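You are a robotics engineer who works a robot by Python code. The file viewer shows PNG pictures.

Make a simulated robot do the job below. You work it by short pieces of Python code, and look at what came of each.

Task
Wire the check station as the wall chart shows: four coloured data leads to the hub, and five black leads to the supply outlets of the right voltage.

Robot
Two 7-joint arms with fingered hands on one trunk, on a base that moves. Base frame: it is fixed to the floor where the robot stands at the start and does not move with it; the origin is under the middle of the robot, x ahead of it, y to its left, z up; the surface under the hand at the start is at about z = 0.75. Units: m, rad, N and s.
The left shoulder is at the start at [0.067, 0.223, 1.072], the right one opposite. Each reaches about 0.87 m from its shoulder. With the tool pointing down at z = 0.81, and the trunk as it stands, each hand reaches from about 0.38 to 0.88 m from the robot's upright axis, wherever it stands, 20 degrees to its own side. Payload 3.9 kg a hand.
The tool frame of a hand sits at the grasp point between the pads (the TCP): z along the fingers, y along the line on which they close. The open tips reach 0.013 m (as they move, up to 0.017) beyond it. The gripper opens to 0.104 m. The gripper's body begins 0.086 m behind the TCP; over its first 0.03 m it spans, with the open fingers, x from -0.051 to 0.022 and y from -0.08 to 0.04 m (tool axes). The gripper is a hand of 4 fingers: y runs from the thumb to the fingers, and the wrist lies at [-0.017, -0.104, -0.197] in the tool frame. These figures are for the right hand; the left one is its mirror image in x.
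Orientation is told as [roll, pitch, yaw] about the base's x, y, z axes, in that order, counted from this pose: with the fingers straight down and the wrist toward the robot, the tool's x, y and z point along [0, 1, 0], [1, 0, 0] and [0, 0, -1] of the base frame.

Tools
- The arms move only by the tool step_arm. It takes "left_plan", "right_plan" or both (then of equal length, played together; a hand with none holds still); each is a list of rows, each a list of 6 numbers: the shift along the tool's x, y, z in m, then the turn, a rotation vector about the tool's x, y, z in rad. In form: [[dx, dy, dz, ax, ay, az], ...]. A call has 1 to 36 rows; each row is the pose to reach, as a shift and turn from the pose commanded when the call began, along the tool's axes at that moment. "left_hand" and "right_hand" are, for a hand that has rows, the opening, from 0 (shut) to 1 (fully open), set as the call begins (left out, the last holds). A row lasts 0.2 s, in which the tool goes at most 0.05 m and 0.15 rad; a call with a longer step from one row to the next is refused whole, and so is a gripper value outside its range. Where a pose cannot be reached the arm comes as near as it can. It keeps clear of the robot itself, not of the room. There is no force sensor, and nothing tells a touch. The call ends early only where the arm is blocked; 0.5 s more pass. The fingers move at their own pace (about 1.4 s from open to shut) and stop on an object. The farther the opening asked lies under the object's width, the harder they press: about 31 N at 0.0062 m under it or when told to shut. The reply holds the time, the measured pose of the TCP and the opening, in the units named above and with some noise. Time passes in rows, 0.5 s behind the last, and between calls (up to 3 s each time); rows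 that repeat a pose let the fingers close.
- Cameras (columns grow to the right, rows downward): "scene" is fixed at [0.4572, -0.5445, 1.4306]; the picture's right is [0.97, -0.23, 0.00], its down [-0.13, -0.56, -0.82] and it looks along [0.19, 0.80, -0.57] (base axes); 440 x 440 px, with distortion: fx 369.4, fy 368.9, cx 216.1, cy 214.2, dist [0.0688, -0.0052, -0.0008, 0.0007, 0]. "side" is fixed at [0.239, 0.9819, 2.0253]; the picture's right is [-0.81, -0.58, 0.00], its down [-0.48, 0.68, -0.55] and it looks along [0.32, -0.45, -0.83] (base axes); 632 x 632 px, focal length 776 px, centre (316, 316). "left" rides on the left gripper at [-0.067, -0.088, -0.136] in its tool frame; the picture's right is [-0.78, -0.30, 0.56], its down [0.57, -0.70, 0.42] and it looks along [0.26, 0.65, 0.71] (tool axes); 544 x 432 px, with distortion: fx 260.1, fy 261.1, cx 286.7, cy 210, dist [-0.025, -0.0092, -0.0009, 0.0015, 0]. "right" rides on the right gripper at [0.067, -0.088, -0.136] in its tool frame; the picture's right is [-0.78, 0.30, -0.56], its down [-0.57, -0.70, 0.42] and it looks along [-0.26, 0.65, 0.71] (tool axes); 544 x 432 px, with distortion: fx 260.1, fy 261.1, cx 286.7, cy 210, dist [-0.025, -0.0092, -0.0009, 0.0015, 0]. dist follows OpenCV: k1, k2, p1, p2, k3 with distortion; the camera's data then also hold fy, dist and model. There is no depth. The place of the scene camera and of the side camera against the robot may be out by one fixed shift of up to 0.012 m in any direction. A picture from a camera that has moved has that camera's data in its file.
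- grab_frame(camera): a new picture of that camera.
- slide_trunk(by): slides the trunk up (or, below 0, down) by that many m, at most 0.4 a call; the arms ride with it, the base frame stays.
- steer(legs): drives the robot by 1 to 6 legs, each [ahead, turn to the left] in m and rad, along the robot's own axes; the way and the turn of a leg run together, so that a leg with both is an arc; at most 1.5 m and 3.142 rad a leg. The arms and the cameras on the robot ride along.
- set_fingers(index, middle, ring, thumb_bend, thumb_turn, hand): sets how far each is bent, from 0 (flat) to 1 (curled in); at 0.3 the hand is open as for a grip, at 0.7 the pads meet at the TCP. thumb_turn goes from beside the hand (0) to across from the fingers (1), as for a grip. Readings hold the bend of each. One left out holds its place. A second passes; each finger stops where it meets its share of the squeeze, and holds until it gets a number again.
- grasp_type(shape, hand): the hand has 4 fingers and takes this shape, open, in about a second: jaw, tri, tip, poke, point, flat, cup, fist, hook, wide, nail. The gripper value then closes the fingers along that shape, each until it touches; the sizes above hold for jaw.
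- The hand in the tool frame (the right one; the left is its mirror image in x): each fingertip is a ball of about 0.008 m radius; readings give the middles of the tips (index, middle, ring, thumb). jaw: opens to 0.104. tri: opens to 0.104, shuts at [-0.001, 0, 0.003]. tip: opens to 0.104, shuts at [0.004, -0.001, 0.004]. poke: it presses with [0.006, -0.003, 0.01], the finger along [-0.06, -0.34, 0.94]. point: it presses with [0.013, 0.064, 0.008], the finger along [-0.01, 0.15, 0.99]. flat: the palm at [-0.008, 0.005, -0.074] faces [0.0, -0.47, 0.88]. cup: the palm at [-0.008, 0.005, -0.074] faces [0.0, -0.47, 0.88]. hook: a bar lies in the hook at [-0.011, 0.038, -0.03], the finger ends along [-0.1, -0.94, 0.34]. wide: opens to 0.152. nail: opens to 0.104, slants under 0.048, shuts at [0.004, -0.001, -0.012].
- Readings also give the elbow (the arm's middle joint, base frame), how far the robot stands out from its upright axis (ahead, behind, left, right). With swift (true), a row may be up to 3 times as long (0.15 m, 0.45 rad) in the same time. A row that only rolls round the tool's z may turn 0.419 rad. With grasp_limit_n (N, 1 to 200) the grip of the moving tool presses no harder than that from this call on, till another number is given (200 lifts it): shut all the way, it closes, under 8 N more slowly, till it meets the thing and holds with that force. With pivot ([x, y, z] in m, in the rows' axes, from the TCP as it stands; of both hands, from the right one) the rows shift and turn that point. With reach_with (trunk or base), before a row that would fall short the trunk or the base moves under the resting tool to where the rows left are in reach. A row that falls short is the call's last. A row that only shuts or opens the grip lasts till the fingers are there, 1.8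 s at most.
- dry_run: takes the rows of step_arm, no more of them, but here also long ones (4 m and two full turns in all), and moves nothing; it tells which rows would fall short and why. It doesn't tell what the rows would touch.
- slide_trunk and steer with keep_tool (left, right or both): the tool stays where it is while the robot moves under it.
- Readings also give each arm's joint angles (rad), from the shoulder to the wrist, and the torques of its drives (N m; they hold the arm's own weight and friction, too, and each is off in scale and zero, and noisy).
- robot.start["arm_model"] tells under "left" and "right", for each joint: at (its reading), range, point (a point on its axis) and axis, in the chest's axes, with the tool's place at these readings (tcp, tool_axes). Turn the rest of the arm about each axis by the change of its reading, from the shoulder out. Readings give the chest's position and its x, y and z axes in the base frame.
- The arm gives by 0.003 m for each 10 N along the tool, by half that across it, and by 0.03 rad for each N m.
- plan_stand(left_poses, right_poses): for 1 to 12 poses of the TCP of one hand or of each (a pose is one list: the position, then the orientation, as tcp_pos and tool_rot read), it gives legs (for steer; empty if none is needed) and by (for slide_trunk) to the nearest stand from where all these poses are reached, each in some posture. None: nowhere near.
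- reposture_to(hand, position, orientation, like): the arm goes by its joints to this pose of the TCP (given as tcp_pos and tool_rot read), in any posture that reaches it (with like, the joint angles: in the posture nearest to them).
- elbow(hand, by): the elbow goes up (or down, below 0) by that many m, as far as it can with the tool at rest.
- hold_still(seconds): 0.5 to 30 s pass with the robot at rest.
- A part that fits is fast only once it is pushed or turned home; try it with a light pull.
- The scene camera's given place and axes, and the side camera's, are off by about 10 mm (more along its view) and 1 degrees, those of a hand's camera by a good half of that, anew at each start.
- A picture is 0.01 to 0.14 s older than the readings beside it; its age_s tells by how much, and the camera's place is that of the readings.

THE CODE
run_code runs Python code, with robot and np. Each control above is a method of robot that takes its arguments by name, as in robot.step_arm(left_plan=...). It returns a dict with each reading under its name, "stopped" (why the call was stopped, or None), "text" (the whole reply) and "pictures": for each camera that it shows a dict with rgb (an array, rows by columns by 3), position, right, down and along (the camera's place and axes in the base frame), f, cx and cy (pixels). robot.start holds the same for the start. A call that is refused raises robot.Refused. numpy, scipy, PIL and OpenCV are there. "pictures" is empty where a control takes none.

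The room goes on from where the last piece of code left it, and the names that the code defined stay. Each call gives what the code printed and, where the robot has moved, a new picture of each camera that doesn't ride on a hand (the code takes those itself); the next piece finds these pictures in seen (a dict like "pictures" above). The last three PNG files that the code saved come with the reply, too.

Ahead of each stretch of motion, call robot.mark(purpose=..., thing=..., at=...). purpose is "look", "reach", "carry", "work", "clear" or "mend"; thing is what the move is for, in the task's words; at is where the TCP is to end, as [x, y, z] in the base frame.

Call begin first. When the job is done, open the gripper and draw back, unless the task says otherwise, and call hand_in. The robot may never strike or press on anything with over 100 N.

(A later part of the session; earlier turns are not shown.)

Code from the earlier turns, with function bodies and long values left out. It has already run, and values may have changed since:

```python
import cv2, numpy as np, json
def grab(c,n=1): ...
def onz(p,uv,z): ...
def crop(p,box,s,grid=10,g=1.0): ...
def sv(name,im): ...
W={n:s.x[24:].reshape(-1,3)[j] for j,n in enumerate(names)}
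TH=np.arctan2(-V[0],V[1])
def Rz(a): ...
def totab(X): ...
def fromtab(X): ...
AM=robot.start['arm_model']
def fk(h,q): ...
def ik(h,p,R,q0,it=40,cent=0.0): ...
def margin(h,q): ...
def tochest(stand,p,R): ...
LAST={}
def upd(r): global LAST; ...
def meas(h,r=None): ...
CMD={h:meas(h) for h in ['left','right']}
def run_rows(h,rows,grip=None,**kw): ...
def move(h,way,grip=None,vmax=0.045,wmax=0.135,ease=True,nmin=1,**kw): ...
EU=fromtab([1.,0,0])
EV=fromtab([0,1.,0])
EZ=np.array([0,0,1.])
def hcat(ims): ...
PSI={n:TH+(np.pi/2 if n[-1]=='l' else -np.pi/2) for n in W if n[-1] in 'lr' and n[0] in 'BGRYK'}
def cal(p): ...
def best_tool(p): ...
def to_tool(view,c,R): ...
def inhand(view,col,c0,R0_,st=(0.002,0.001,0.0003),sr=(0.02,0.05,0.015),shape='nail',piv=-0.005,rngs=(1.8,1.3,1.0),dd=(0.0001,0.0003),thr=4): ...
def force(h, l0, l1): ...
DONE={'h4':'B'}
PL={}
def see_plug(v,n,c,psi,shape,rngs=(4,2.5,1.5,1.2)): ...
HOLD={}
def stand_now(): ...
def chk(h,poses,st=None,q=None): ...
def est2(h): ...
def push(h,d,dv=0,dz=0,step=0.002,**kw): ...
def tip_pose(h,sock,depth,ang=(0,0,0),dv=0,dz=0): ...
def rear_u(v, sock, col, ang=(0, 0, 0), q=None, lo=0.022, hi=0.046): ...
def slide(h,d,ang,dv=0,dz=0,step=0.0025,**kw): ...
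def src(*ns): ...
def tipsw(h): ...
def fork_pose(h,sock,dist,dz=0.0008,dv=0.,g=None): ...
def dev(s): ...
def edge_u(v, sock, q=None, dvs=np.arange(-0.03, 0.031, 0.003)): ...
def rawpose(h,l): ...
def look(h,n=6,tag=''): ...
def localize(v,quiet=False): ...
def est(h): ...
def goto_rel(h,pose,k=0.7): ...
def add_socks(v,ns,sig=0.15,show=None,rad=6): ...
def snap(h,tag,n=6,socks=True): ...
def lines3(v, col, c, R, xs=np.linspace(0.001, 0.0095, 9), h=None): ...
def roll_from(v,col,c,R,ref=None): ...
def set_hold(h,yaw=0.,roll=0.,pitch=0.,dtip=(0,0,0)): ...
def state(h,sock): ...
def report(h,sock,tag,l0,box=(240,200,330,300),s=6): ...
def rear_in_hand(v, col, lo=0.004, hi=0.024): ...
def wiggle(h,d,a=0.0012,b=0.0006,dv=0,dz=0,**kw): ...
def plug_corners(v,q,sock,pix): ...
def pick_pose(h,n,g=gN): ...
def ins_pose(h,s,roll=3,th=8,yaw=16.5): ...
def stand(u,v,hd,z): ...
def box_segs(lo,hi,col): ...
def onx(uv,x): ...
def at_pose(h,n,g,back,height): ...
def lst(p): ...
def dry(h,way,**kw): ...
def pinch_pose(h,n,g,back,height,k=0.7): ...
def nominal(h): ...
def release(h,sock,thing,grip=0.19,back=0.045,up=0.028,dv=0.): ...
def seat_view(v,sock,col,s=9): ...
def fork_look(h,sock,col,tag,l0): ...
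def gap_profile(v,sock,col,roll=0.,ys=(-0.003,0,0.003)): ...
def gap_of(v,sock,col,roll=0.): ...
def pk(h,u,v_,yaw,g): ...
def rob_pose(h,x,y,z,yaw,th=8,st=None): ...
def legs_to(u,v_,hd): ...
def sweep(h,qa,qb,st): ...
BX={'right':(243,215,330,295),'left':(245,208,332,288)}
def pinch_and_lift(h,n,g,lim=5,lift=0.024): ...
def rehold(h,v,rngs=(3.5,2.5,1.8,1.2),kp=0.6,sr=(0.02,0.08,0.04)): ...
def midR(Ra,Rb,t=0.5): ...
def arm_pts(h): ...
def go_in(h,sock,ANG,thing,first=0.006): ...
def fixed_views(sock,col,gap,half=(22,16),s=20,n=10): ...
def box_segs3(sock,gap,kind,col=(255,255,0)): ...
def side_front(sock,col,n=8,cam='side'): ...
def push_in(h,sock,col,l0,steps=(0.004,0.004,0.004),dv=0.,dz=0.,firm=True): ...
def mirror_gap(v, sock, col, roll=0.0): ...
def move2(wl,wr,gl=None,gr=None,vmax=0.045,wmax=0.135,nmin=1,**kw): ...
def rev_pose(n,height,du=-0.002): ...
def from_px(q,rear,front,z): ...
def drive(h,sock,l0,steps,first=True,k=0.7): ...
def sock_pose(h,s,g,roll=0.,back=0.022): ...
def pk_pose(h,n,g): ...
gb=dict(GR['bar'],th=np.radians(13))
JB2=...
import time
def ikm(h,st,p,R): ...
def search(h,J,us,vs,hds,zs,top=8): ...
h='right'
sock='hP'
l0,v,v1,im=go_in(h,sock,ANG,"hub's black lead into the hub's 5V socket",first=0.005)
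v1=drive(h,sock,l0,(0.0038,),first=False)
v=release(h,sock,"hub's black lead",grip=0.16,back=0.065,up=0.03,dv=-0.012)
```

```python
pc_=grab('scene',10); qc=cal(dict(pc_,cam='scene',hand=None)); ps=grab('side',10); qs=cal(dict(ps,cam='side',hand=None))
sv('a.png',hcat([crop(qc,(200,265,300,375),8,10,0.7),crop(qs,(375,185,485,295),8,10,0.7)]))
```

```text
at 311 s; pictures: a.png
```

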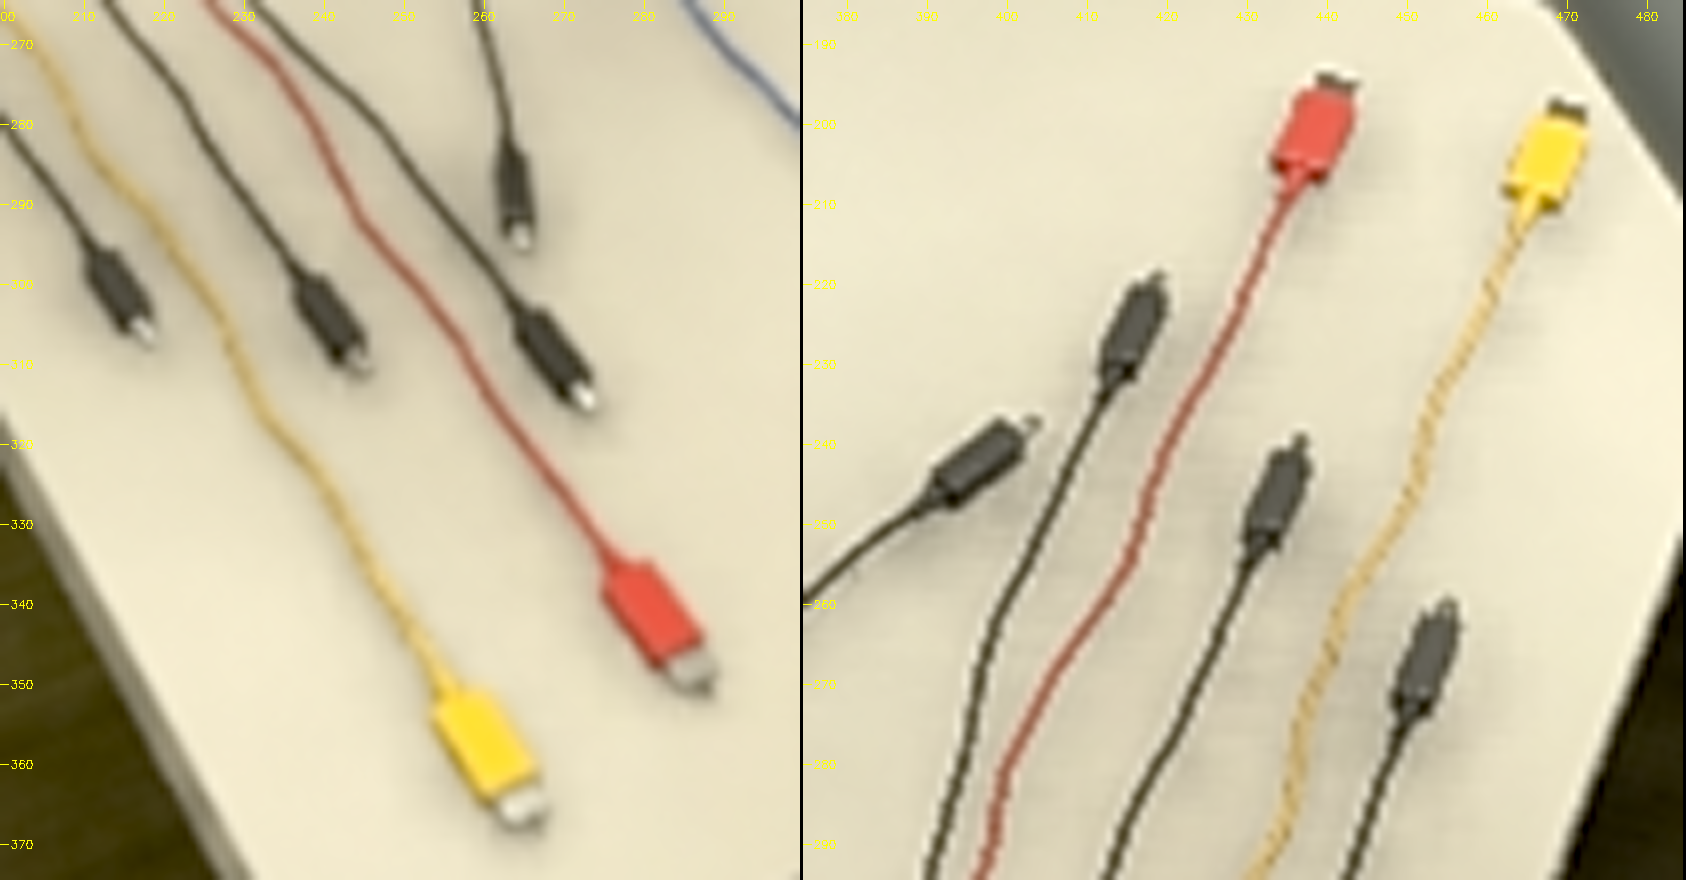

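```python
c,psi=from_px(qs,(391.8,245.8),(400.5,239),0.756); c2,psi2=from_px(qc,(263.2,283),(264.3,292.3),0.756); print(np.round(totab(c),4),np.degrees(psi-TH),np.round(totab(c2),4),np.degrees(psi2-TH))
W['K2r']=(c+c2)/2; PSI['K2r']=(psi+psi2)/2; PL['K2r']=(W['K2r'].copy(),PSI['K2r'])
def ikopt(h,st,p,R,ret=False):
    pc,Rc=tochest(st,p,R); m=AM[h]
    for q0 in ([1.5,0.7,-1.5,1.4,-2.0,1.4,-0.6],[1.0,1.3,-1.6,1.2,-1.6,1.3,-0.6],[1.3,1.2,-1.9,2.2,-2.4,1.3,-0.5]):
        q,e=ik(h,pc,Rc,q0,40,0.5)
        if e<2e-3: break
    else: return (-1,None) if ret else -1
    best=(margin(h,q),q)
    for sg in (1,-1):
        qq=q.copy(); prev=None
        for i in range(14):
            pp,RR,ax,pt=fk(h,qq); J=np.r_[np.cross(ax,pp-pt).T,0.3*ax.T]; nv=np.linalg.svd(J)[2][-1]
            nv=nv*(sg*np.sign(nv[2]) if prev is None else np.sign(nv@prev)); prev=nv
            qq,e=ik(h,pc,Rc,qq+0.1*nv,6,0)
            if e>2e-3 or margin(h,qq)<best[0]-0.03: break
            if margin(h,qq)>best[0]: best=(margin(h,qq),qq)
    return (round(float(best[0]),2),best[1]) if ret else round(float(best[0]),2)
JB2['K2r']=pk_pose('left','K2r',gb)
ikm_old=ikm; ikm=ikopt
t=time.time(); rB2=search('left',JB2,(0.18,0.22,0.26),(-0.12,-0.06,0.0,0.08),(-25,-35,-45,-55),(1.08,1.125,1.17),16); print(time.time()-t)
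```

```text
[ 0.7113 -0.1113  0.756 ] -113.9621401784375 [ 0.7123 -0.1076  0.756 ] -116.61040483811037
['K3r', 'K2r', 'Rr', 'K4r', 'Yr', 'K5r', 'p3', 'kcP', 'sdD', 'p2', 'prD', 'sdP']
(0.1, 0.26, -0.12, -25, 1.125, [0.29, 0.17, 0.49, 0.16, 0.49, 0.1, 0.77, 0.2, 0.47, 0.79, 0.91, 0.52])
(0.1, 0.26, -0.06, -35, 1.125, [0.33, 0.1, 0.54, 0.2, 0.56, 0.15, 0.77, 0.16, 0.45, 0.8, 0.77, 0.52])
(0.08, 0.22, 0.0, -55, 1.125, [0.29, 0.14, 0.5, 0.16, 0.51, 0.08, 0.77, 0.25, 0.47, 0.62, 0.58, 0.53])
(0.06, 0.26, -0.06, -45, 1.125, [0.22, 0.06, 0.42, 0.11, 0.45, 0.1, 0.76, 0.46, 0.49, 0.72, 0.58, 0.55])
(0.06, 0.26, 0.0, -45, 1.08, [0.29, 0.06, 0.53, 0.16, 0.56, 0.11, 0.71, 0.27, 0.41, 0.7, 0.43, 0.47])
(0.06, 0.26, 0.0, -55, 1.125, [0.25, 0.06, 0.47, 0.15, 0.5, 0.13, 0.6, 0.43, 0.47, 0.54, 0.49, 0.53])
(0.05, 0.22, -0.06, -45, 1.125, [0.26, 0.15, 0.46, 0.12, 0.45, 0.05, 0.8, 0.34, 0.49, 0.78, 0.72, 0.54])
(0.05, 0.26, -0.12, -35, 1.125, [0.19, 0.11, 0.38, 0.08, 0.39, 0.05, 0.82, 0.46, 0.48, 0.8, 0.8, 0.54])
(0.04, 0.18, -0.12, -45, 1.125, [0.21, 0.05, 0.35, 0.04])
(0.04, 0.22, 0.0, -45, 1.17, [0.45, 0.04])
(0.04, 0.26, -0.06, -25, 1.17, [0.45, 0.04])
(0.03, 0.22, -0.12, -55, 1.125, [0.03])
(0.02, 0.18, -0.06, -55, 1.125, [0.22, 0.02])
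(-1, 0.18, -0.12, -25, 1.08, [0.37, 0.38, 0.54, 0.18, 0.48, -1])
(-1, 0.18, -0.12, -25, 1.125, [0.42, 0.35, 0.56, 0.26, 0.55, 0.11, 0.75, -1])
(-1, 0.18, -0.12, -25, 1.17, [0.35, 0.24, 0.5, 0.26, 0.53, 0.18, 0.81, -1])
20.739599466323853
at 311 s; pictures: none, as the robot has not moved
```

```python
Jx={k:JB2[k] for k in ('K5r','K2r','K4r','sdP','sdD','prD','p3','p2','K3r','Rr','Yr')}
t=time.time(); rB=search('left',Jx,(0.10,0.14,0.18,0.22),(-0.12,-0.06,0.0,0.06),(-10,-20,-30,-40),(1.125,),16); print(time.time()-t)
for s_ in [(0.26,-0.12,-25,1.125),(0.24,-0.10,-28,1.125),(0.22,-0.10,-30,1.125),(0.2,-0.1,-35,1.125)]:
    print(s_,[(k,ikopt('left',stand(*s_),*JB2[k])) for k in ('K2r','K5r','K4r','kcP')], np.round(ikopt('left',stand(*s_),*JB2['K2r'],ret=True)[1],2),np.round(ikopt('left',stand(*s_),*JB2['K5r'],ret=True)[1],2))
```

```text
['K5r', 'K2r', 'K4r', 'sdP', 'sdD', 'prD', 'p3', 'p2', 'K3r', 'Rr', 'Yr']
(0.22, 0.18, 0.0, -40, 1.125, [0.22, 0.26, 0.35, 0.28, 0.41, 0.86, 0.75, 0.77, 0.53, 0.66, 0.62])
(0.21, 0.22, 0.06, -40, 1.125, [0.35, 0.32, 0.48, 0.21, 0.36, 0.77, 0.73, 0.74, 0.62, 0.66, 0.63])
(0.19, 0.22, 0.0, -40, 1.125, [0.21, 0.19, 0.32, 0.48, 0.43, 0.82, 0.75, 0.77, 0.47, 0.63, 0.6])
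(0.18, 0.18, -0.06, -30, 1.125, [0.18, 0.29, 0.33, 0.23, 0.35, 0.68, 0.75, 0.76, 0.49, 0.62, 0.65])
(0.17, 0.22, 0.0, -30, 1.125, [0.3, 0.27, 0.43, 0.17, 0.37, 0.84, 0.72, 0.74, 0.57, 0.69, 0.65])
(0.16, 0.22, -0.06, -30, 1.125, [0.16, 0.21, 0.28, 0.48, 0.44, 0.91, 0.76, 0.77, 0.44, 0.61, 0.61])
(0.12, 0.14, -0.06, -40, 1.125, [0.12, 0.36, 0.28, 0.27, 0.36, 0.34, 0.77, 0.79, 0.44, 0.58, 0.58])
(0.12, 0.22, -0.12, -20, 1.125, [0.12, 0.27, 0.25, 0.5, 0.45, 0.66, 0.74, 0.75, 0.42, 0.59, 0.57])
(0.09, 0.18, -0.06, -40, 1.125, [0.09, 0.27, 0.21, 0.51, 0.46, 0.72, 0.79, 0.81, 0.39, 0.57, 0.54])
(0.08, 0.22, -0.06, -40, 1.125, [0.08, 0.18, 0.17, 0.53, 0.48, 0.82, 0.8, 0.82, 0.32, 0.52, 0.51])
(0.04, 0.22, -0.12, -30, 1.125, [0.04])
(-1, 0.1, -0.12, -10, 1.125, [0.38, 0.66, 0.48, -1])
(-1, 0.1, -0.12, -20, 1.125, [0.29, 0.56, 0.41, -1])
(-1, 0.1, -0.12, -30, 1.125, [0.19, 0.53, 0.32, -1])
(-1, 0.1, -0.12, -40, 1.125, [0.1, 0.52, 0.23, -1])
(-1, 0.1, -0.06, -10, 1.125, [0.48, 0.67, 0.57, -1])
6.935165166854858
(0.26, -0.12, -25, 1.125) [('K2r', 0.17), ('K5r', 0.1), ('K4r', 0.16), ('kcP', 0.2)] [-0.03  1.33 -0.47  2.32 -2.69  0.98 -1.68] [ 2.21 -0.28 -2.38  2.41 -2.21  1.03  0.92]
(0.24, -0.1, -28, 1.125) [('K2r', 0.19), ('K5r', 0.12), ('K4r', 0.19), ('kcP', -1)] [ 0.07  1.37 -0.56  2.28 -2.68  0.98 -1.6 ] [ 2.23 -0.24 -2.43  2.39 -2.21  0.96  0.91]
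(0.22, -0.1, -30, 1.125) [('K2r', 0.23), ('K5r', 0.08), ('K4r', 0.19), ('kcP', -1)] [-0.01  1.38 -0.46  2.24 -2.64  0.94 -1.64] [ 1.95  0.3  -2.48  2.43 -2.38  1.23  0.51]
Traceback (most recent call last):
  File "code207", line 4, in <module>
    print(s_,[(k,ikopt('left',stand(*s_),*JB2[k])) for k in ('K2r','K5r','K4r','kcP')], np.round(ikopt('left',stand(*s_),*JB2['K2r'],ret=True)[1],2),np.round(ikopt('left',stand(*s_),*JB2['K5r'],ret=True)[1],2))
                                                                                                                                                     ~~~~~~~~^^^^^^^^^^^^^^^^^^^^^^^^^^^^^^^^^^^^^^^^^^^^^^^^^^^^
TypeError: unsupported operand type(s) for *: 'NoneType' and 'float'
at 311 s; pictures: none, as the robot has not moved
```

```python
ikm=ikopt
Pp=rob_pose('right',0.42,-0.30,-0.25,10); p0,Ra=CMD['right']
wr=[(p0-EU*0.05+EZ*0.04+EV*0.03,midR(Ra,Pp[1],0.3)),Pp]; print(chk('right',wr))
robot.mark(purpose='clear',thing="hub's black lead",at=lst(Pp[0]))
move('right',wr)
h='left'; n='K3r'; g=gb; PL[n]=(W[n].copy(),PSI[n]); Pk=at_pose(h,n,g,0.009,0.028)
robot.mark(purpose='reach',thing="hub's black lead, free plug",at=lst(Pk[0]))
r=upd(robot.steer(legs=legs_to(0.26,-0.062,-35))); print(r['stopped'])
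for hh in ('left','right'): CMD[hh]=meas(hh)
st=stand_now(); print(np.round(totab(np.r_[st[:2],0]),3),np.degrees(st[2]-TH),st[3])
p0,Ra=CMD[h]
way=[(Pk[0]+EZ*0.04+EV*0.02+EU*0.015,midR(Ra,Pk[1],0.75)),Pk]; print(chk(h,way)); dry(h,way)
```

```text
[0.56, 0.33]
right rows 10 t 313.4 tab [0.7106 0.3235 0.8627] err mm [ 0.9 -0.4  0.1] rot err [ 0.004 -0.004  0.001] w 0.0176 margin 0.24 chest z 1.1225
None
[ 0.26  -0.066  0.   ] -35.24658774225016 1.1224
[0.2, 0.23]
dry: every row is in reach | left fingertips at the last pose, as now bent (base frame): [[0.724, 0.006, 0.78], [0.692, 0.019, 0.808], [0.679, 0.035, 0.812], [0.689, -0.005, 0.78]]
at 320 s; pictures: scene, side
```

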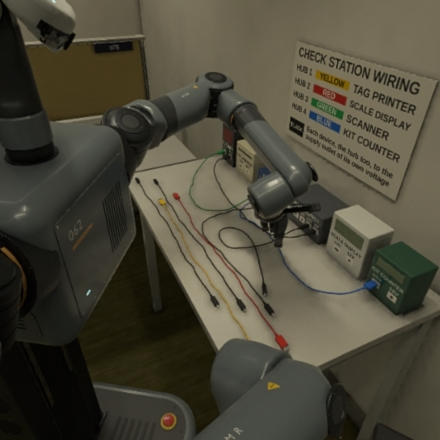

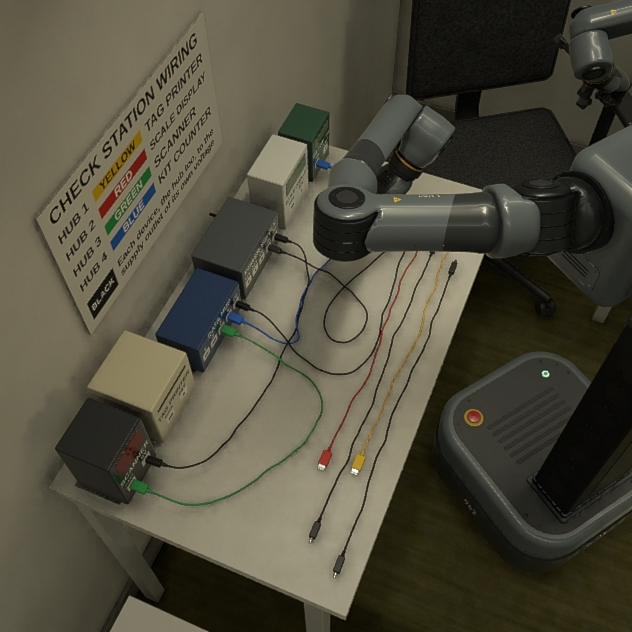

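```python
move(h,way,grip=0.18)
v=snap(h,'over '+n); c,psi,im=see_plug(v,n,*PL[n],'nail',rngs=(6,4,2.5,1.5,1.2)); sv('a.png',im); sv('b.png',v['rgb'])
```

```text
left rows 7 t 322.3 tab [ 0.6885 -0.1569  0.766 ] err mm [-0.6  0.1  1.3] rot err [ 0.003  0.002 -0.005] w 0.0186 margin 0.18 chest z 1.1218
    sdD [-0.   0.4] | sdP [-0.   0.5]
   loc over K3r 2 socks; off command mm [-0.9  0.5  2.1] mrad [ 2.  1. -3.] px 0.07
   plug K3r [ 0.6881 -0.1683  0.7553] moved [ 0.5 -0.6] yaw -90.5 (74, 0.05, [0.7, -0.5]) tips [[-10.9, 17.6, 24.5], [-8.5, -18.2, 23.1]]
at 322 s; pictures: scene, side, a.png, b.png
```

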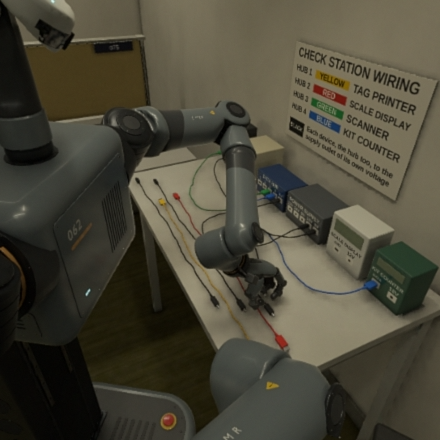

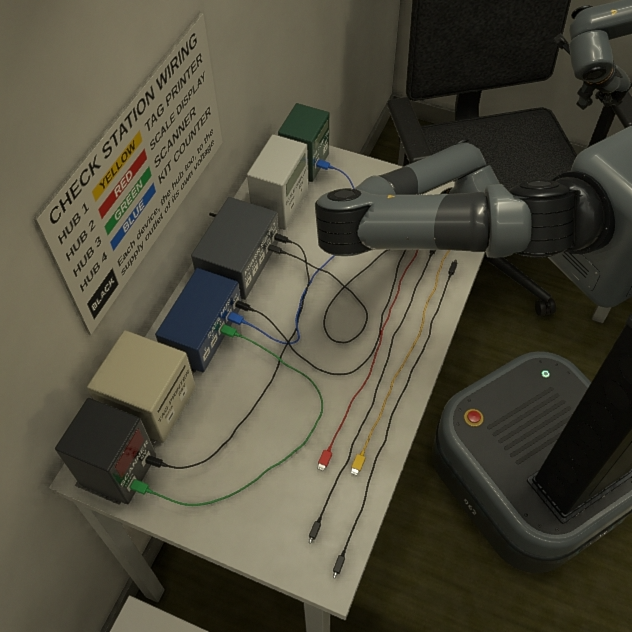

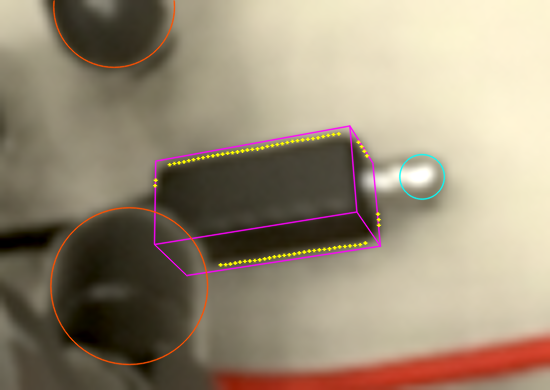

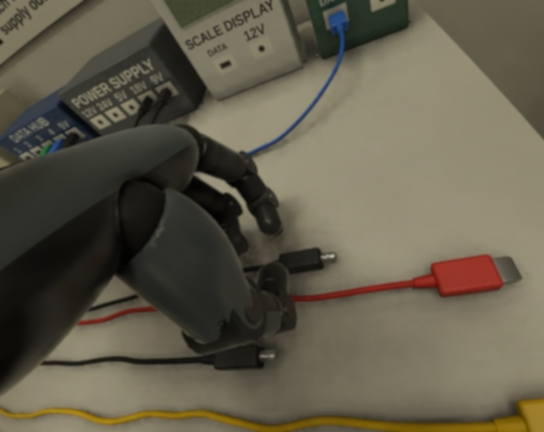

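```python
move(h,[pinch_pose(h,n,g,0.0085,0.02),pinch_pose(h,n,g,0.0085,g['press'])],vmax=0.007,grip=0.148)
im=pinch_and_lift(h,n,g); sv('a.png',im)
sock='p3'; ANG=(0,0,-25)
Pe=tip_pose(h,sock,-0.06,ANG,dz=0.002); p0,Ra=CMD[h]; Re=Pe[1]; Rf=tip_pose(h,sock,-0.05,(0,0,0))[1]
way=[(fromtab([0.76,-0.12,0.84]),midR(Ra,Rf,0.4)),(fromtab([0.825,-0.02,0.865]),midR(Ra,Re,0.8)),(fromtab([0.843,0.045,0.825]),Re),Pe]
print(chk(h,way+[tip_pose(h,sock,0.014,ANG)])); dry(h,way)
```

```text
left rows 5 t 323.8 tab [ 0.6901 -0.1593  0.7509] err mm [-0.2 -0.9  8.9] rot err [-0.007 -0.005  0.002] w 0.0177 margin 0.22 chest z 1.1231
left rows 1 t 325.2 tab [ 0.6885 -0.1598  0.7509] err mm [-1.8 -1.3  8.9] rot err [-0.006 -0.003  0.002] w 0.009 margin 0.22 chest z 1.123
    sdD [0.3 1. ] | sdP [0.1 1.2]
   loc pinch K3r 2 socks; off command mm [-1.6 -1.4  9.9] mrad [-6. -4.  2.] px 0.07
   plug K3r [ 0.6887 -0.1693  0.7553] moved [ 0.6 -1. ] yaw -90.7 (53, 0.04, [0.0, -0.6]) tips [[-8.1, 12.6, 9.5], [-8.1, -9.0, 13.5]]
pinch K3r shift mm [-0.23 -0.01 -0.  ] rot deg [ 0.  0. -0.] dim [-0.  -1.1] [(52, 0.04)] tip moved [-0.23 -0.01 -0.02]
left rows 4 t 326.5 tab [ 0.6878 -0.1589  0.7675] err mm [-2.6 -0.4  1.5] rot err [-0.003 -0.001  0.002] w 0.0002 margin 0.18 chest z 1.1226
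    sdD [0.3 1.8] | sdP [0.2 1.9]
   loc lift K3r 2 socks; off command mm [-0.9 -0.2  2.5] mrad [-2. -2.  3.] px 0.09
lift K3r shift mm [0.   0.07 0.  ] rot deg [ 0. -0.  0.] dim [0. 0.] [(1, 0.0)] tip moved [0.   0.08 0.02]
   in hand: pinch moved [0.24 0.08 0.01] tip turned [0.   0.01 0.03] fit rpy [-0.  -0.1  0. ]
   tips [[-8.2, 11.6, -11.3], [-2.7, -8.9, -16.8]] [[-8.0, 5.5, -13.1], [-0.7, -6.6, -14.2]]
[0.38, 0.48, 0.61, 0.67, 0.71]
dry: every row is in reach | left fingertips at the last pose, as now bent (base frame): [[0.813, 0.257, 0.801], [0.792, 0.248, 0.835], [0.775, 0.237, 0.841], [0.813, 0.244, 0.806]]
at 326 s; pictures: scene, side, a.png
```

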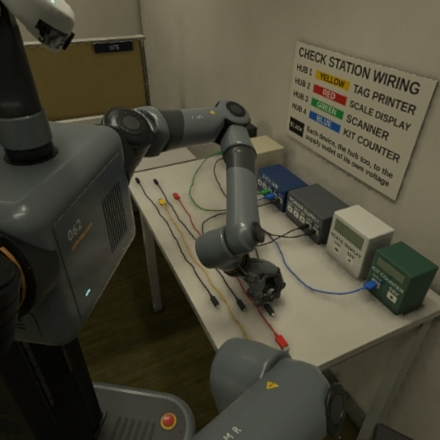

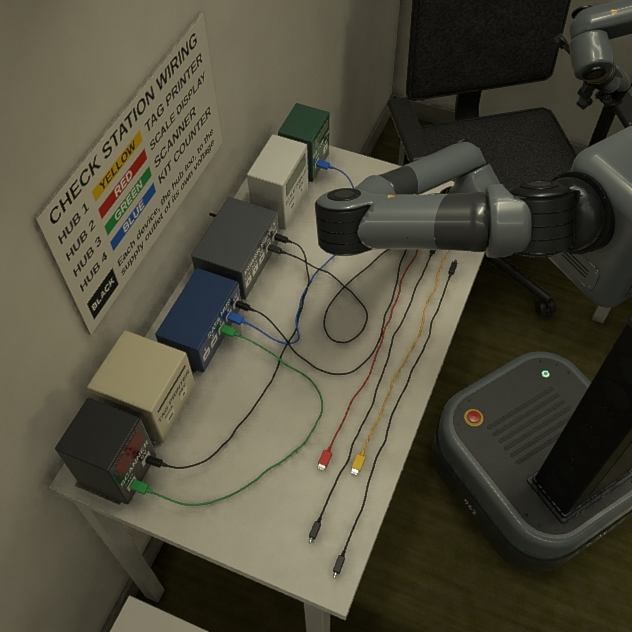

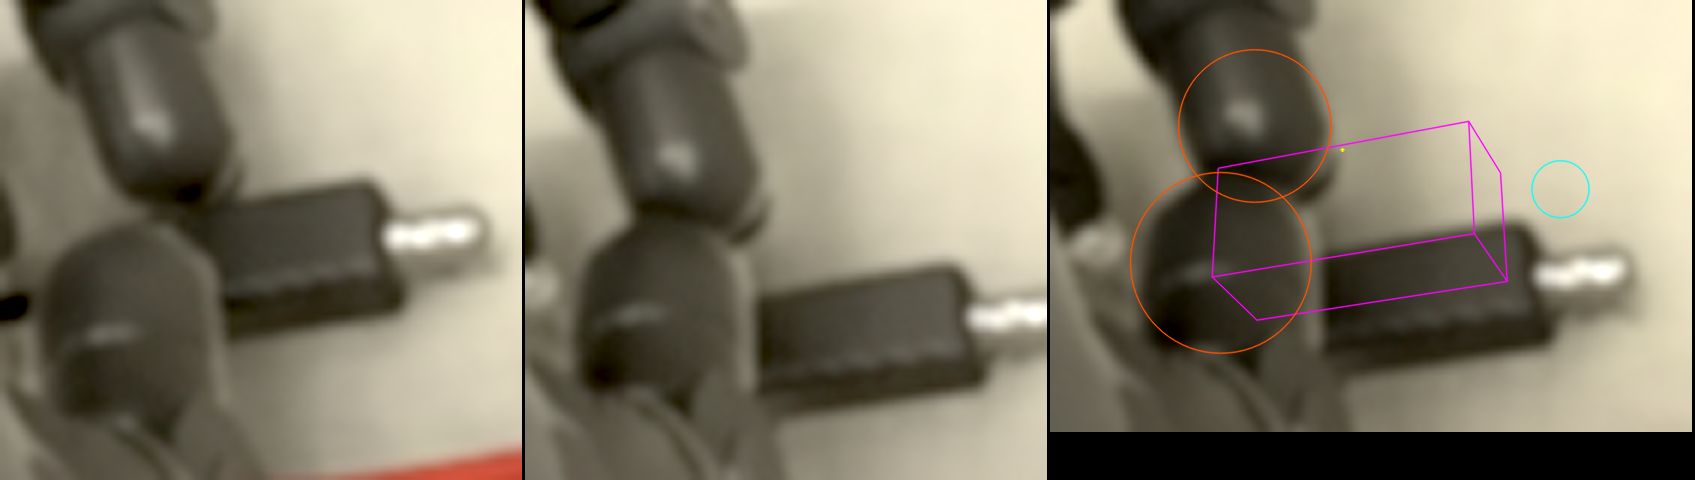

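```python
robot.mark(purpose='mend',thing="hub's black lead, free plug: grip anew",at=lst(at_pose(h,n,g,0.0085,g['press'])[0]))
run_rows(h,[[0.]*6],grip=0.2)
v=snap(h,'over '+n); c,psi,im=see_plug(v,n,*PL[n],'nail',rngs=(6,4,2.5,1.5,1.2))
q=cal(v); f=v['flt']; red=np.argwhere((f[...,0]>2*f[...,1])&(f[...,0]>60)); P=(onz(q,red[:,::-1].astype(float),0.752)-c)@Rz(psi); k=(np.abs(P[:,0])<0.02); print('red lateral',np.round(np.percentile(P[k,1],[5,50,95])*1e3,1))
sv('a.png',im); sv('b.png',v['rgb'])
```

```text
left rows 1 t 327.4 tab [ 0.6879 -0.159   0.7675] err mm [-2.5 -0.6  1.5] rot err [-0.003 -0.001  0.002] w 0.0209 margin 0.18 chest z 1.1226
    sdD [0.3 1.8] | sdP [0.1 1.9]
   loc over K3r 2 socks; off command mm [-1.  -0.3  2.5] mrad [-2. -2.  2.] px 0.09
   plug K3r [ 0.6878 -0.1689  0.7553] moved [-0.9  0.4] yaw -90.3 (70, 0.05, [0.6, -0.5]) tips [[-9.8, 19.0, 27.7], [-6.2, -17.9, 26.2]]
red lateral [-24.4 -22.9 -21.5]
at 327 s; pictures: scene, side, a.png, b.png
```

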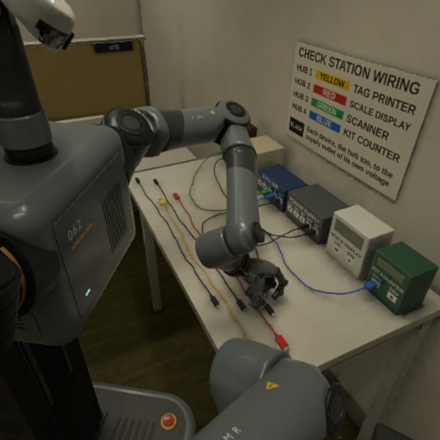

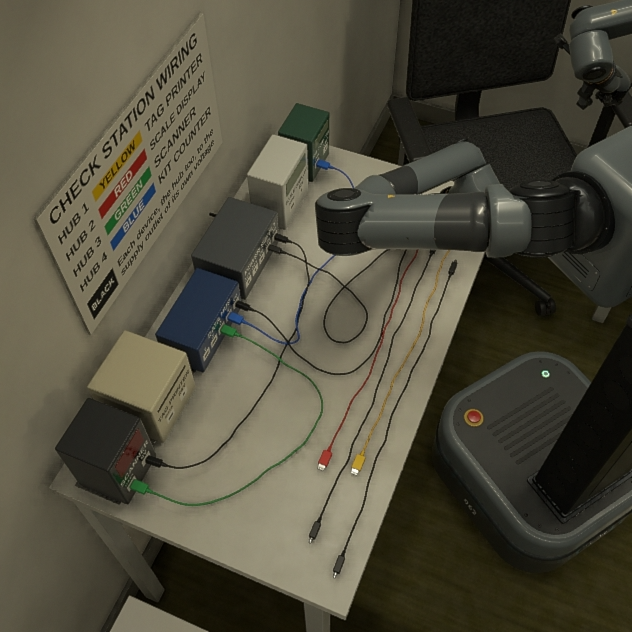

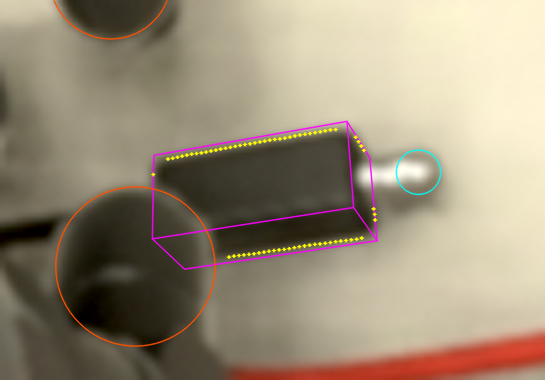

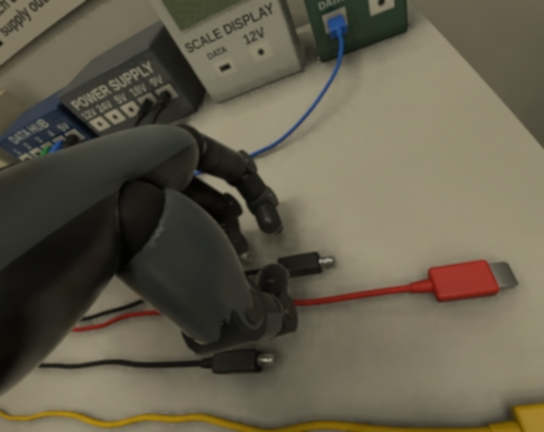

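```python
def descend(h,n,g,back,dl=0.,k=0.7):
    a,b=pinch_pose(h,n,g,back,0.02,k),pinch_pose(h,n,g,back,g['press'],k); o=Rz(PL[n][1])[:,1]*dl
    move(h,[(a[0]+o,a[1]),(b[0]+o,b[1])],vmax=0.008)
    v=snap(h,'down '+n,4); see_plug(v,n,*PL[n],'nail',rngs=(4,2.5,1.5,1.2)); tp,tR=best_tool(v); T=(tp+v['tips'][[0,3]]@tR.T-PL[n][0])@Rz(PL[n][1]); return v,T
v,T=descend(h,n,g,0.0085,dl=-0.0007)
if T[:,2].max()<0.0075:
    im=pinch_and_lift(h,n,g); sv('a.png',im)
else: sv('a.png',crop(v,BX[h],6,10,0.6)); sv('b.png',v['rgb'])
```

```text
left rows 5 t 328.9 tab [ 0.6879 -0.1586  0.7464] err mm [-1.5 -0.1  4.7] rot err [-0.01  -0.001  0.002] w 0.0209 margin 0.22 chest z 1.1218
    sdD [-0.4  0.3] | sdP [-0.6  0.4]
   loc down K3r 2 socks; off command mm [-0.6 -0.7  5.8] mrad [-9. -2.  1.] px 0.08
   plug K3r [ 0.6891 -0.1686  0.7553] moved [1.4 0.3] yaw -91.0 (70, 0.05, [0.6, -0.5]) tips [[-9.4, 16.9, 6.7], [-5.7, -18.1, 6.1]]
left rows 1 t 330.2 tab [ 0.6875 -0.1595  0.7461] err mm [-1.8 -1.1  4.4] rot err [-0.01  -0.001  0.002] w 0.0085 margin 0.22 chest z 1.1217
    sdD [ 0.7 -0.1] | sdP [ 0.7 -0. ]
   loc pinch K3r 2 socks; off command mm [-1.4 -1.2  5.3] mrad [-9. -2.  2.] px 0.09
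   plug K3r [ 0.6882 -0.1685  0.7553] moved [-0.9  0.2] yaw -52.2 (24, 0.17, [-1.4, 3.5]) tips [[-0.5, 9.7, 6.2], [-15.4, -10.1, 6.4]]
pinch K3r shift mm [-0.95 -0.04 -0.  ] rot deg [-0.  -2.7  0.1] dim [-0.  0.] [(13, 0.36)] tip moved [-0.85 -0.01  1.51]
left rows 4 t 331.3 tab [ 0.6893 -0.1588  0.7675] err mm [ 0.  -0.4  1.8] rot err [-0.006 -0.003  0.003] w 0.0046 margin 0.18 chest z 1.1221
    sdD [ 0.1 -0. ] | sdP [0.1 0. ]
   loc lift K3r 2 socks; off command mm [-0.   0.2  2.4] mrad [-6. -4.  2.] px 0.06
lift K3r shift mm [0.33 0.54 0.02] rot deg [ 0.   1.7 -1.8] dim [ 0.  -0.1] [(11, 0.22)] tip moved [ 0.21 -0.44 -0.93]
   in hand: pinch moved [1.06 0.56 0.07] tip turned [ 0.   -0.96 -2.56] fit rpy [-0.1  4.4 -1.8]
   tips [[-8.0, 6.5, -13.0], [-1.3, -17.3, -14.7]] [[-7.9, 6.1, -11.0], [-0.5, -18.7, -12.9]]
at 331 s; pictures: scene, side, a.png
```

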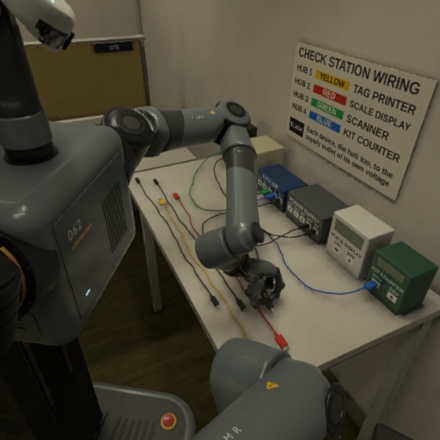

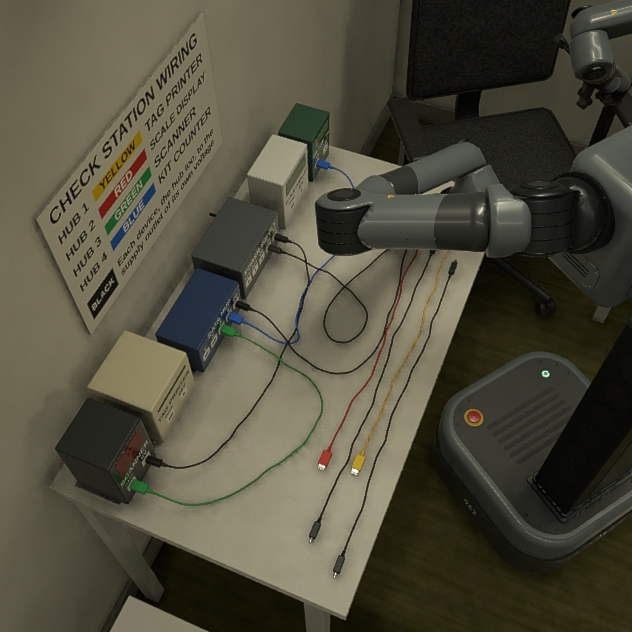

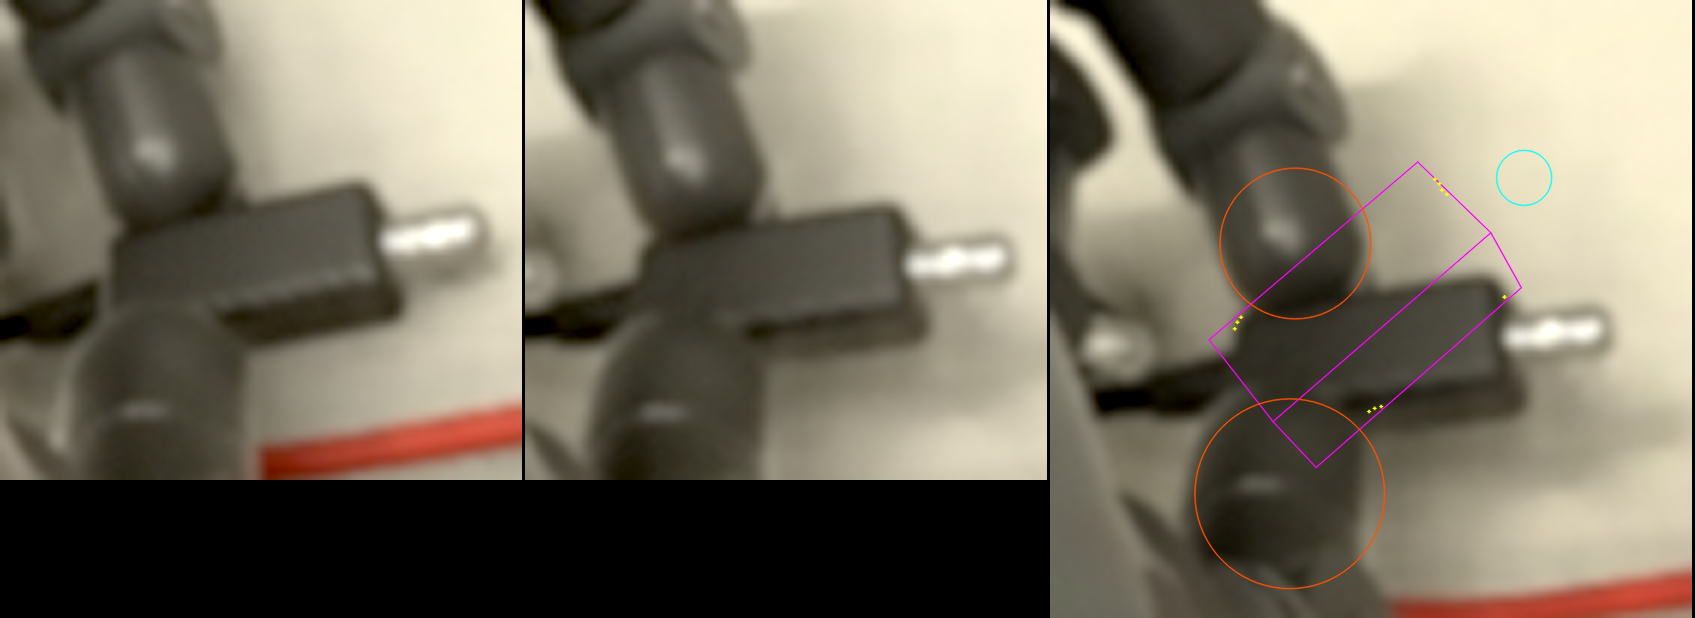

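```python
def refit_hold(h,n,c,psi,rngs=(3,2.5,1.5,1.2)):
    H=HOLD[h]; v=H['ref']; vl=H['views'][-1]; c,psi,im=see_plug(v,n,c,psi,'nail',rngs=rngs); cT,RT=to_tool(v,c,Rz(psi))
    c1,R1,_=inhand(v,n[0],cT,RT,shape='nail',dd=(0.0005,0.0005),piv=-0.009)
    HOLD[h]=dict(n=n,cT=cT,RT=RT,c1=c1,R1=R1,c=cT,R=RT,g=H['g'],ref=v,views=[v]); im2=rehold(h,vl,kp=0.8 if n[0]=='K' else 0.6); return hcat([im,im2])
im=refit_hold(h,n,fromtab([0.6865,-0.1686,0.7553]),TH+np.radians(-88)); sv('a.png',im)
```

```text
plug K3r [ 0.6844 -0.1696  0.7553] moved [-2.1 -1. ] yaw -88.6 (49, 0.04, [0.6, -0.6]) tips [[-7.2, 11.3, 6.2], [-7.4, -13.5, 6.4]]
pinch K3r shift mm [-0.01  0.02  0.  ] rot deg [0.1 0.2 0.1] dim [ 0.2 -1.1] [(49, 0.04)] tip moved [-0.02  0.05 -0.13]
lift K3r shift mm [ 0.11 -0.86 -0.05] rot deg [ 0.   1.  -3.3] dim [-0.  -1.2] [(48, 0.05)] tip moved [ 0.   -2.71 -0.62]
   in hand: pinch moved [ 0.07 -0.85 -0.08] tip turned [ 0.   -1.02 -2.11] fit rpy [-0.   0.8 -3.4]
at 331 s; pictures: a.png
```

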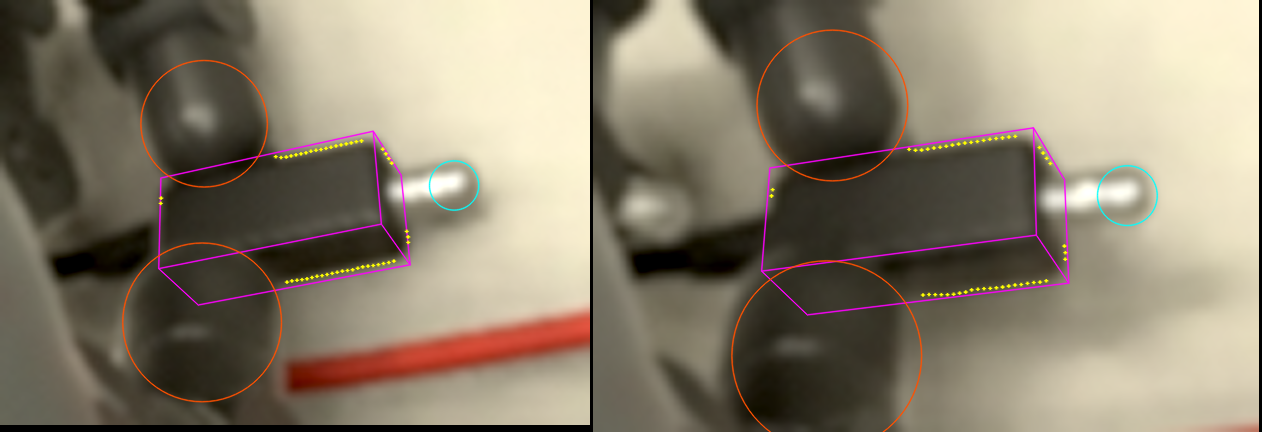

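```python
set_hold(h,dtip=np.array([0.0002,-0.0009,0]))
sock='p3'; ANG=(0,0,-25)
Pe=tip_pose(h,sock,-0.06,ANG,dz=0.002); p0,Ra=CMD[h]; Re=Pe[1]; Rf=tip_pose(h,sock,-0.05,(0,0,0))[1]
way=[(fromtab([0.76,-0.12,0.84]),midR(Ra,Rf,0.4)),(fromtab([0.825,-0.02,0.865]),midR(Ra,Re,0.8)),(fromtab([0.843,0.045,0.825]),Re),Pe]
robot.mark(purpose='carry',thing="hub's black lead to the 5V outlet",at=lst(Pe[0]))
move(h,way,grip=0,grasp_limit_n=14,vmax=0.035)
v=snap(h,'before '+sock); im=rehold(h,v,kp=0.8,rngs=(5,3.5,2.5,1.8,1.2)); state(h,sock); sv('a.png',v['rgb']); sv('b.png',im); print(np.round(v['tips'][[0,3]]*1e3,1))
```

```text
left rows 15 t 334.8 tab [0.8472 0.058  0.7853] err mm [-0.2  1.7  2.8] rot err [-0.002  0.001  0.001] w 0.003 margin 0.65 chest z 1.1221
    p1 [0.1 0.3] | p2 [0.2 0.7] | p3 [0.3 0.9]
   loc before p3 3 socks; off command mm [-0.8  1.6  1.9] mrad [-2.  1.  2.] px 0.17
before p3 shift mm [-0.06 -0.49 -0.08] rot deg [ 0.   0.5 -0.9] dim [-0.3 -1.4] [(50, 0.03)] tip moved [-0.1  -0.99 -0.36]
   in hand: pinch moved [ 0.11 -1.38 -0.13] tip turned [ 0.   -0.29 -0.62] fit rpy [-0.   0.3 -1. ]
   tip depth -60.9 lat 0.65 up 3.57 rpy [-25.1   0.8  -0.8]
[[ -7.9   6.1 -11. ]
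 [  1.1 -15.7 -13.3]]
at 335 s; pictures: scene, side, a.png, b.png
```

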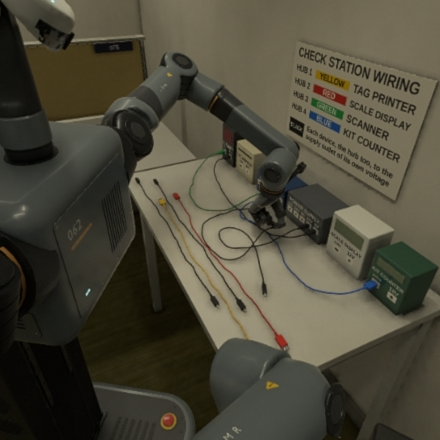

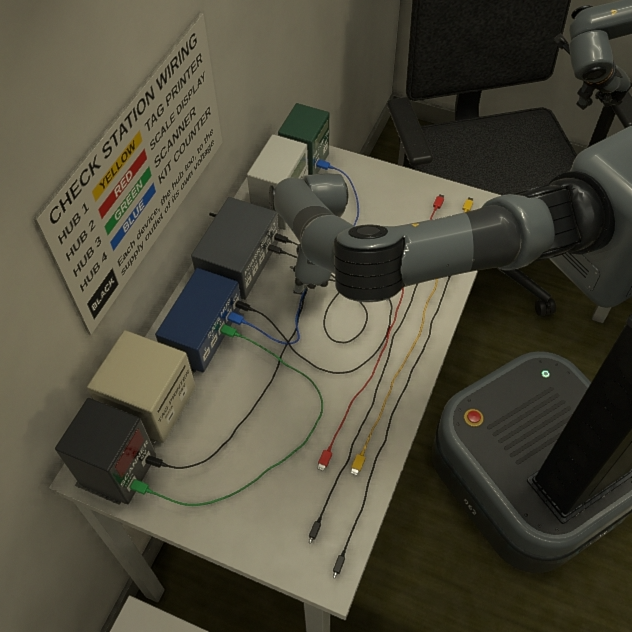

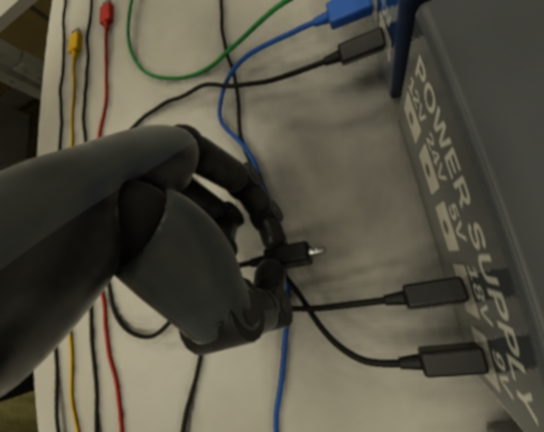

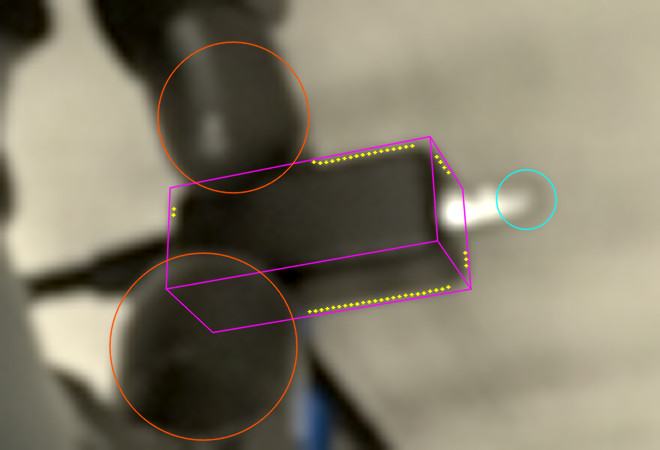

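```python
l0,v,v1,im=go_in(h,sock,ANG,"hub's black lead into the 5V outlet",first=0.005); sv('a.png',im); sv('b.png',v1['rgb'])
```

```text
left rows 5 t 336.4 tab [0.9046 0.0559 0.7815] err mm [0.5 0.1 2.2] rot err [-0.002  0.001  0.005] w 0.003 margin 0.74 chest z 1.1221
   loc at p3 0 socks; off command mm [-0.2  1.3  2.2] mrad [-2.  2.  4.] px 
   tip depth -3.7 lat 0.50 up 0.98 rpy [-25.    0.1   0.2]
   elbow, wrist [[0.669, 0.26, 1.157], [0.868, 0.03, 1.0], [0.87, 0.044, 0.946]] [0.707, 1.674, -1.126, 1.646, -1.649, 1.271, -0.353]
left rows 4 t 337.4 tab [0.9099 0.0545 0.7794] err mm [-2.9 -1.   0.7] rot err [-0.003  0.003  0.004] w 0.003 margin 0.73 chest z 1.1224
   loc in p3 0 socks; off command mm [-2.5 -0.8  1.2] mrad [-3.  3.  4.] px 
   F [-3.1  0.1 -1.2] tips tool [[-7.9, 6.1, -11.0], [-0.1, -16.0, -12.3]]
   tip depth 2.7 lat -1.90 up -0.67 rpy [-25.1   0.1   0.2]
at 337 s; pictures: scene, side, a.png, b.png
```

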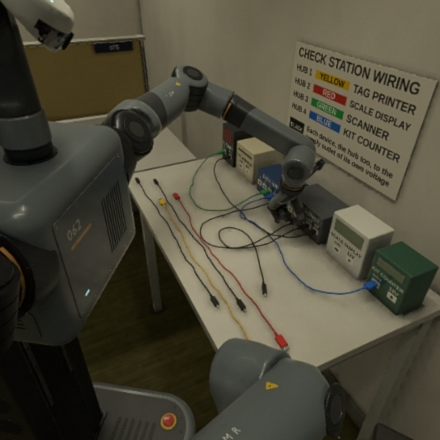

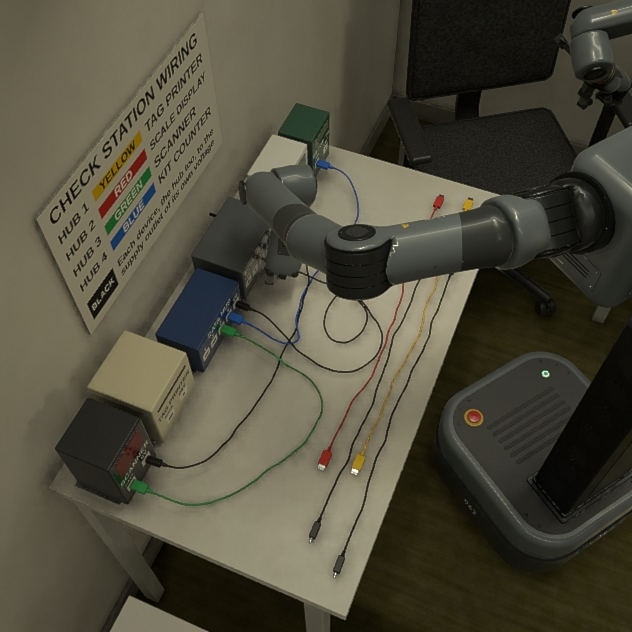

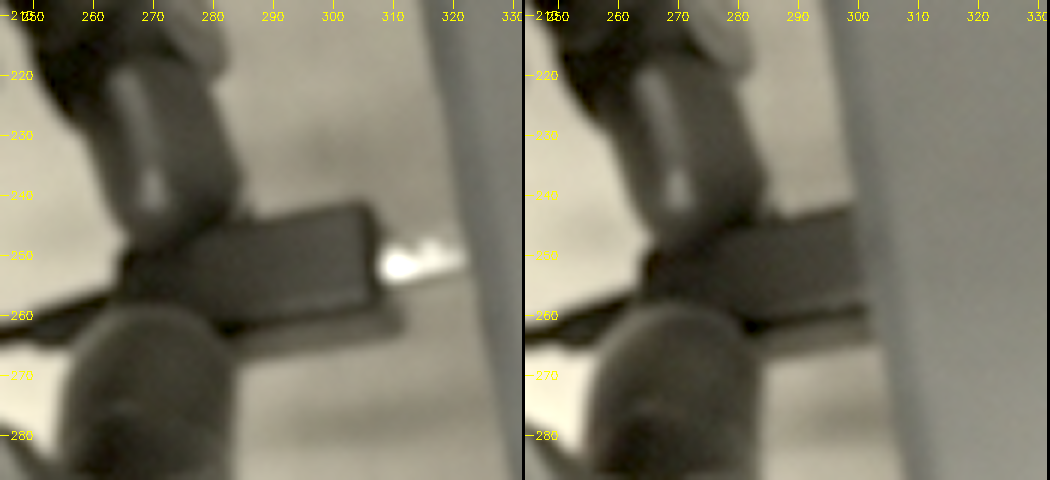

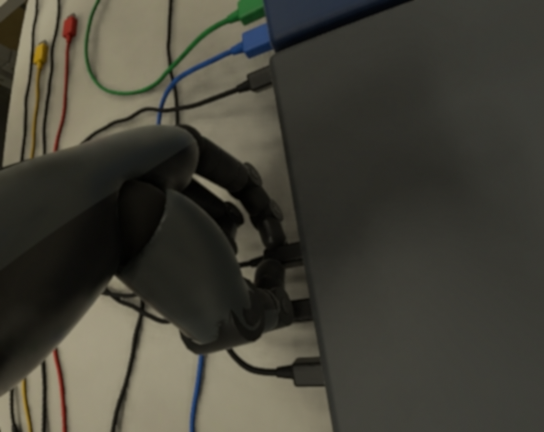

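```python
v1=drive(h,sock,l0,(0.004,0.004,0.004))
sv('a.png',crop(v1,BX[h],6,10,0.6))
```

```text
tip depth 2.7 lat -1.90 up -0.67 rpy [-25.1   0.1   0.2]
left rows 2 t 338.1 tab [0.9137 0.0579 0.7811] err mm [-3.   1.4  2. ] rot err [-0.003  0.002  0.003] w 0.0008 margin 0.73 chest z 1.1224
   loc in p3 0 socks; off command mm [-3.1  0.3  2.3] mrad [-2.  3.  3.] px 
   F [-4.8 -0.4 -3. ] tips tool [[-8.2, 5.7, -10.6], [1.9, -15.4, -13.0]]
   tip depth 6.1 lat 0.08 up 0.93 rpy [-25.    0.1   0.1]
left rows 2 t 339.2 tab [0.9148 0.0564 0.7803] err mm [-5.9 -0.   1.8] rot err [-0.     0.002  0.002] w 0.0 margin 0.74 chest z 1.1196
   loc in p3 0 socks; off command mm [-5.6  1.   1.5] mrad [-1.  2.  3.] px 
   F [-8.1  0.7 -1.4] tips tool [[-8.2, 5.7, -10.6], [2.7, -14.5, -14.1]]
   tip depth 7.6 lat 0.70 up -0.47 rpy [-25.    0.1   0.1]
left rows 2 t 340.2 tab [0.917  0.0585 0.7796] err mm [-7.8  2.5  0.8] rot err [-0.002  0.004  0.004] w 0.0 margin 0.74 chest z 1.1197
   loc in p3 0 socks; off command mm [-8.4  1.6  0.7] mrad [-1.  4.  3.] px 
   F [-13.    0.4  -3.7] tips tool [[-8.2, 5.7, -10.6], [2.7, -14.5, -14.1]]
   tip depth 8.9 lat 0.82 up -0.97 rpy [-25.    0.2   0.1]
at 340 s; pictures: scene, side, a.png
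```

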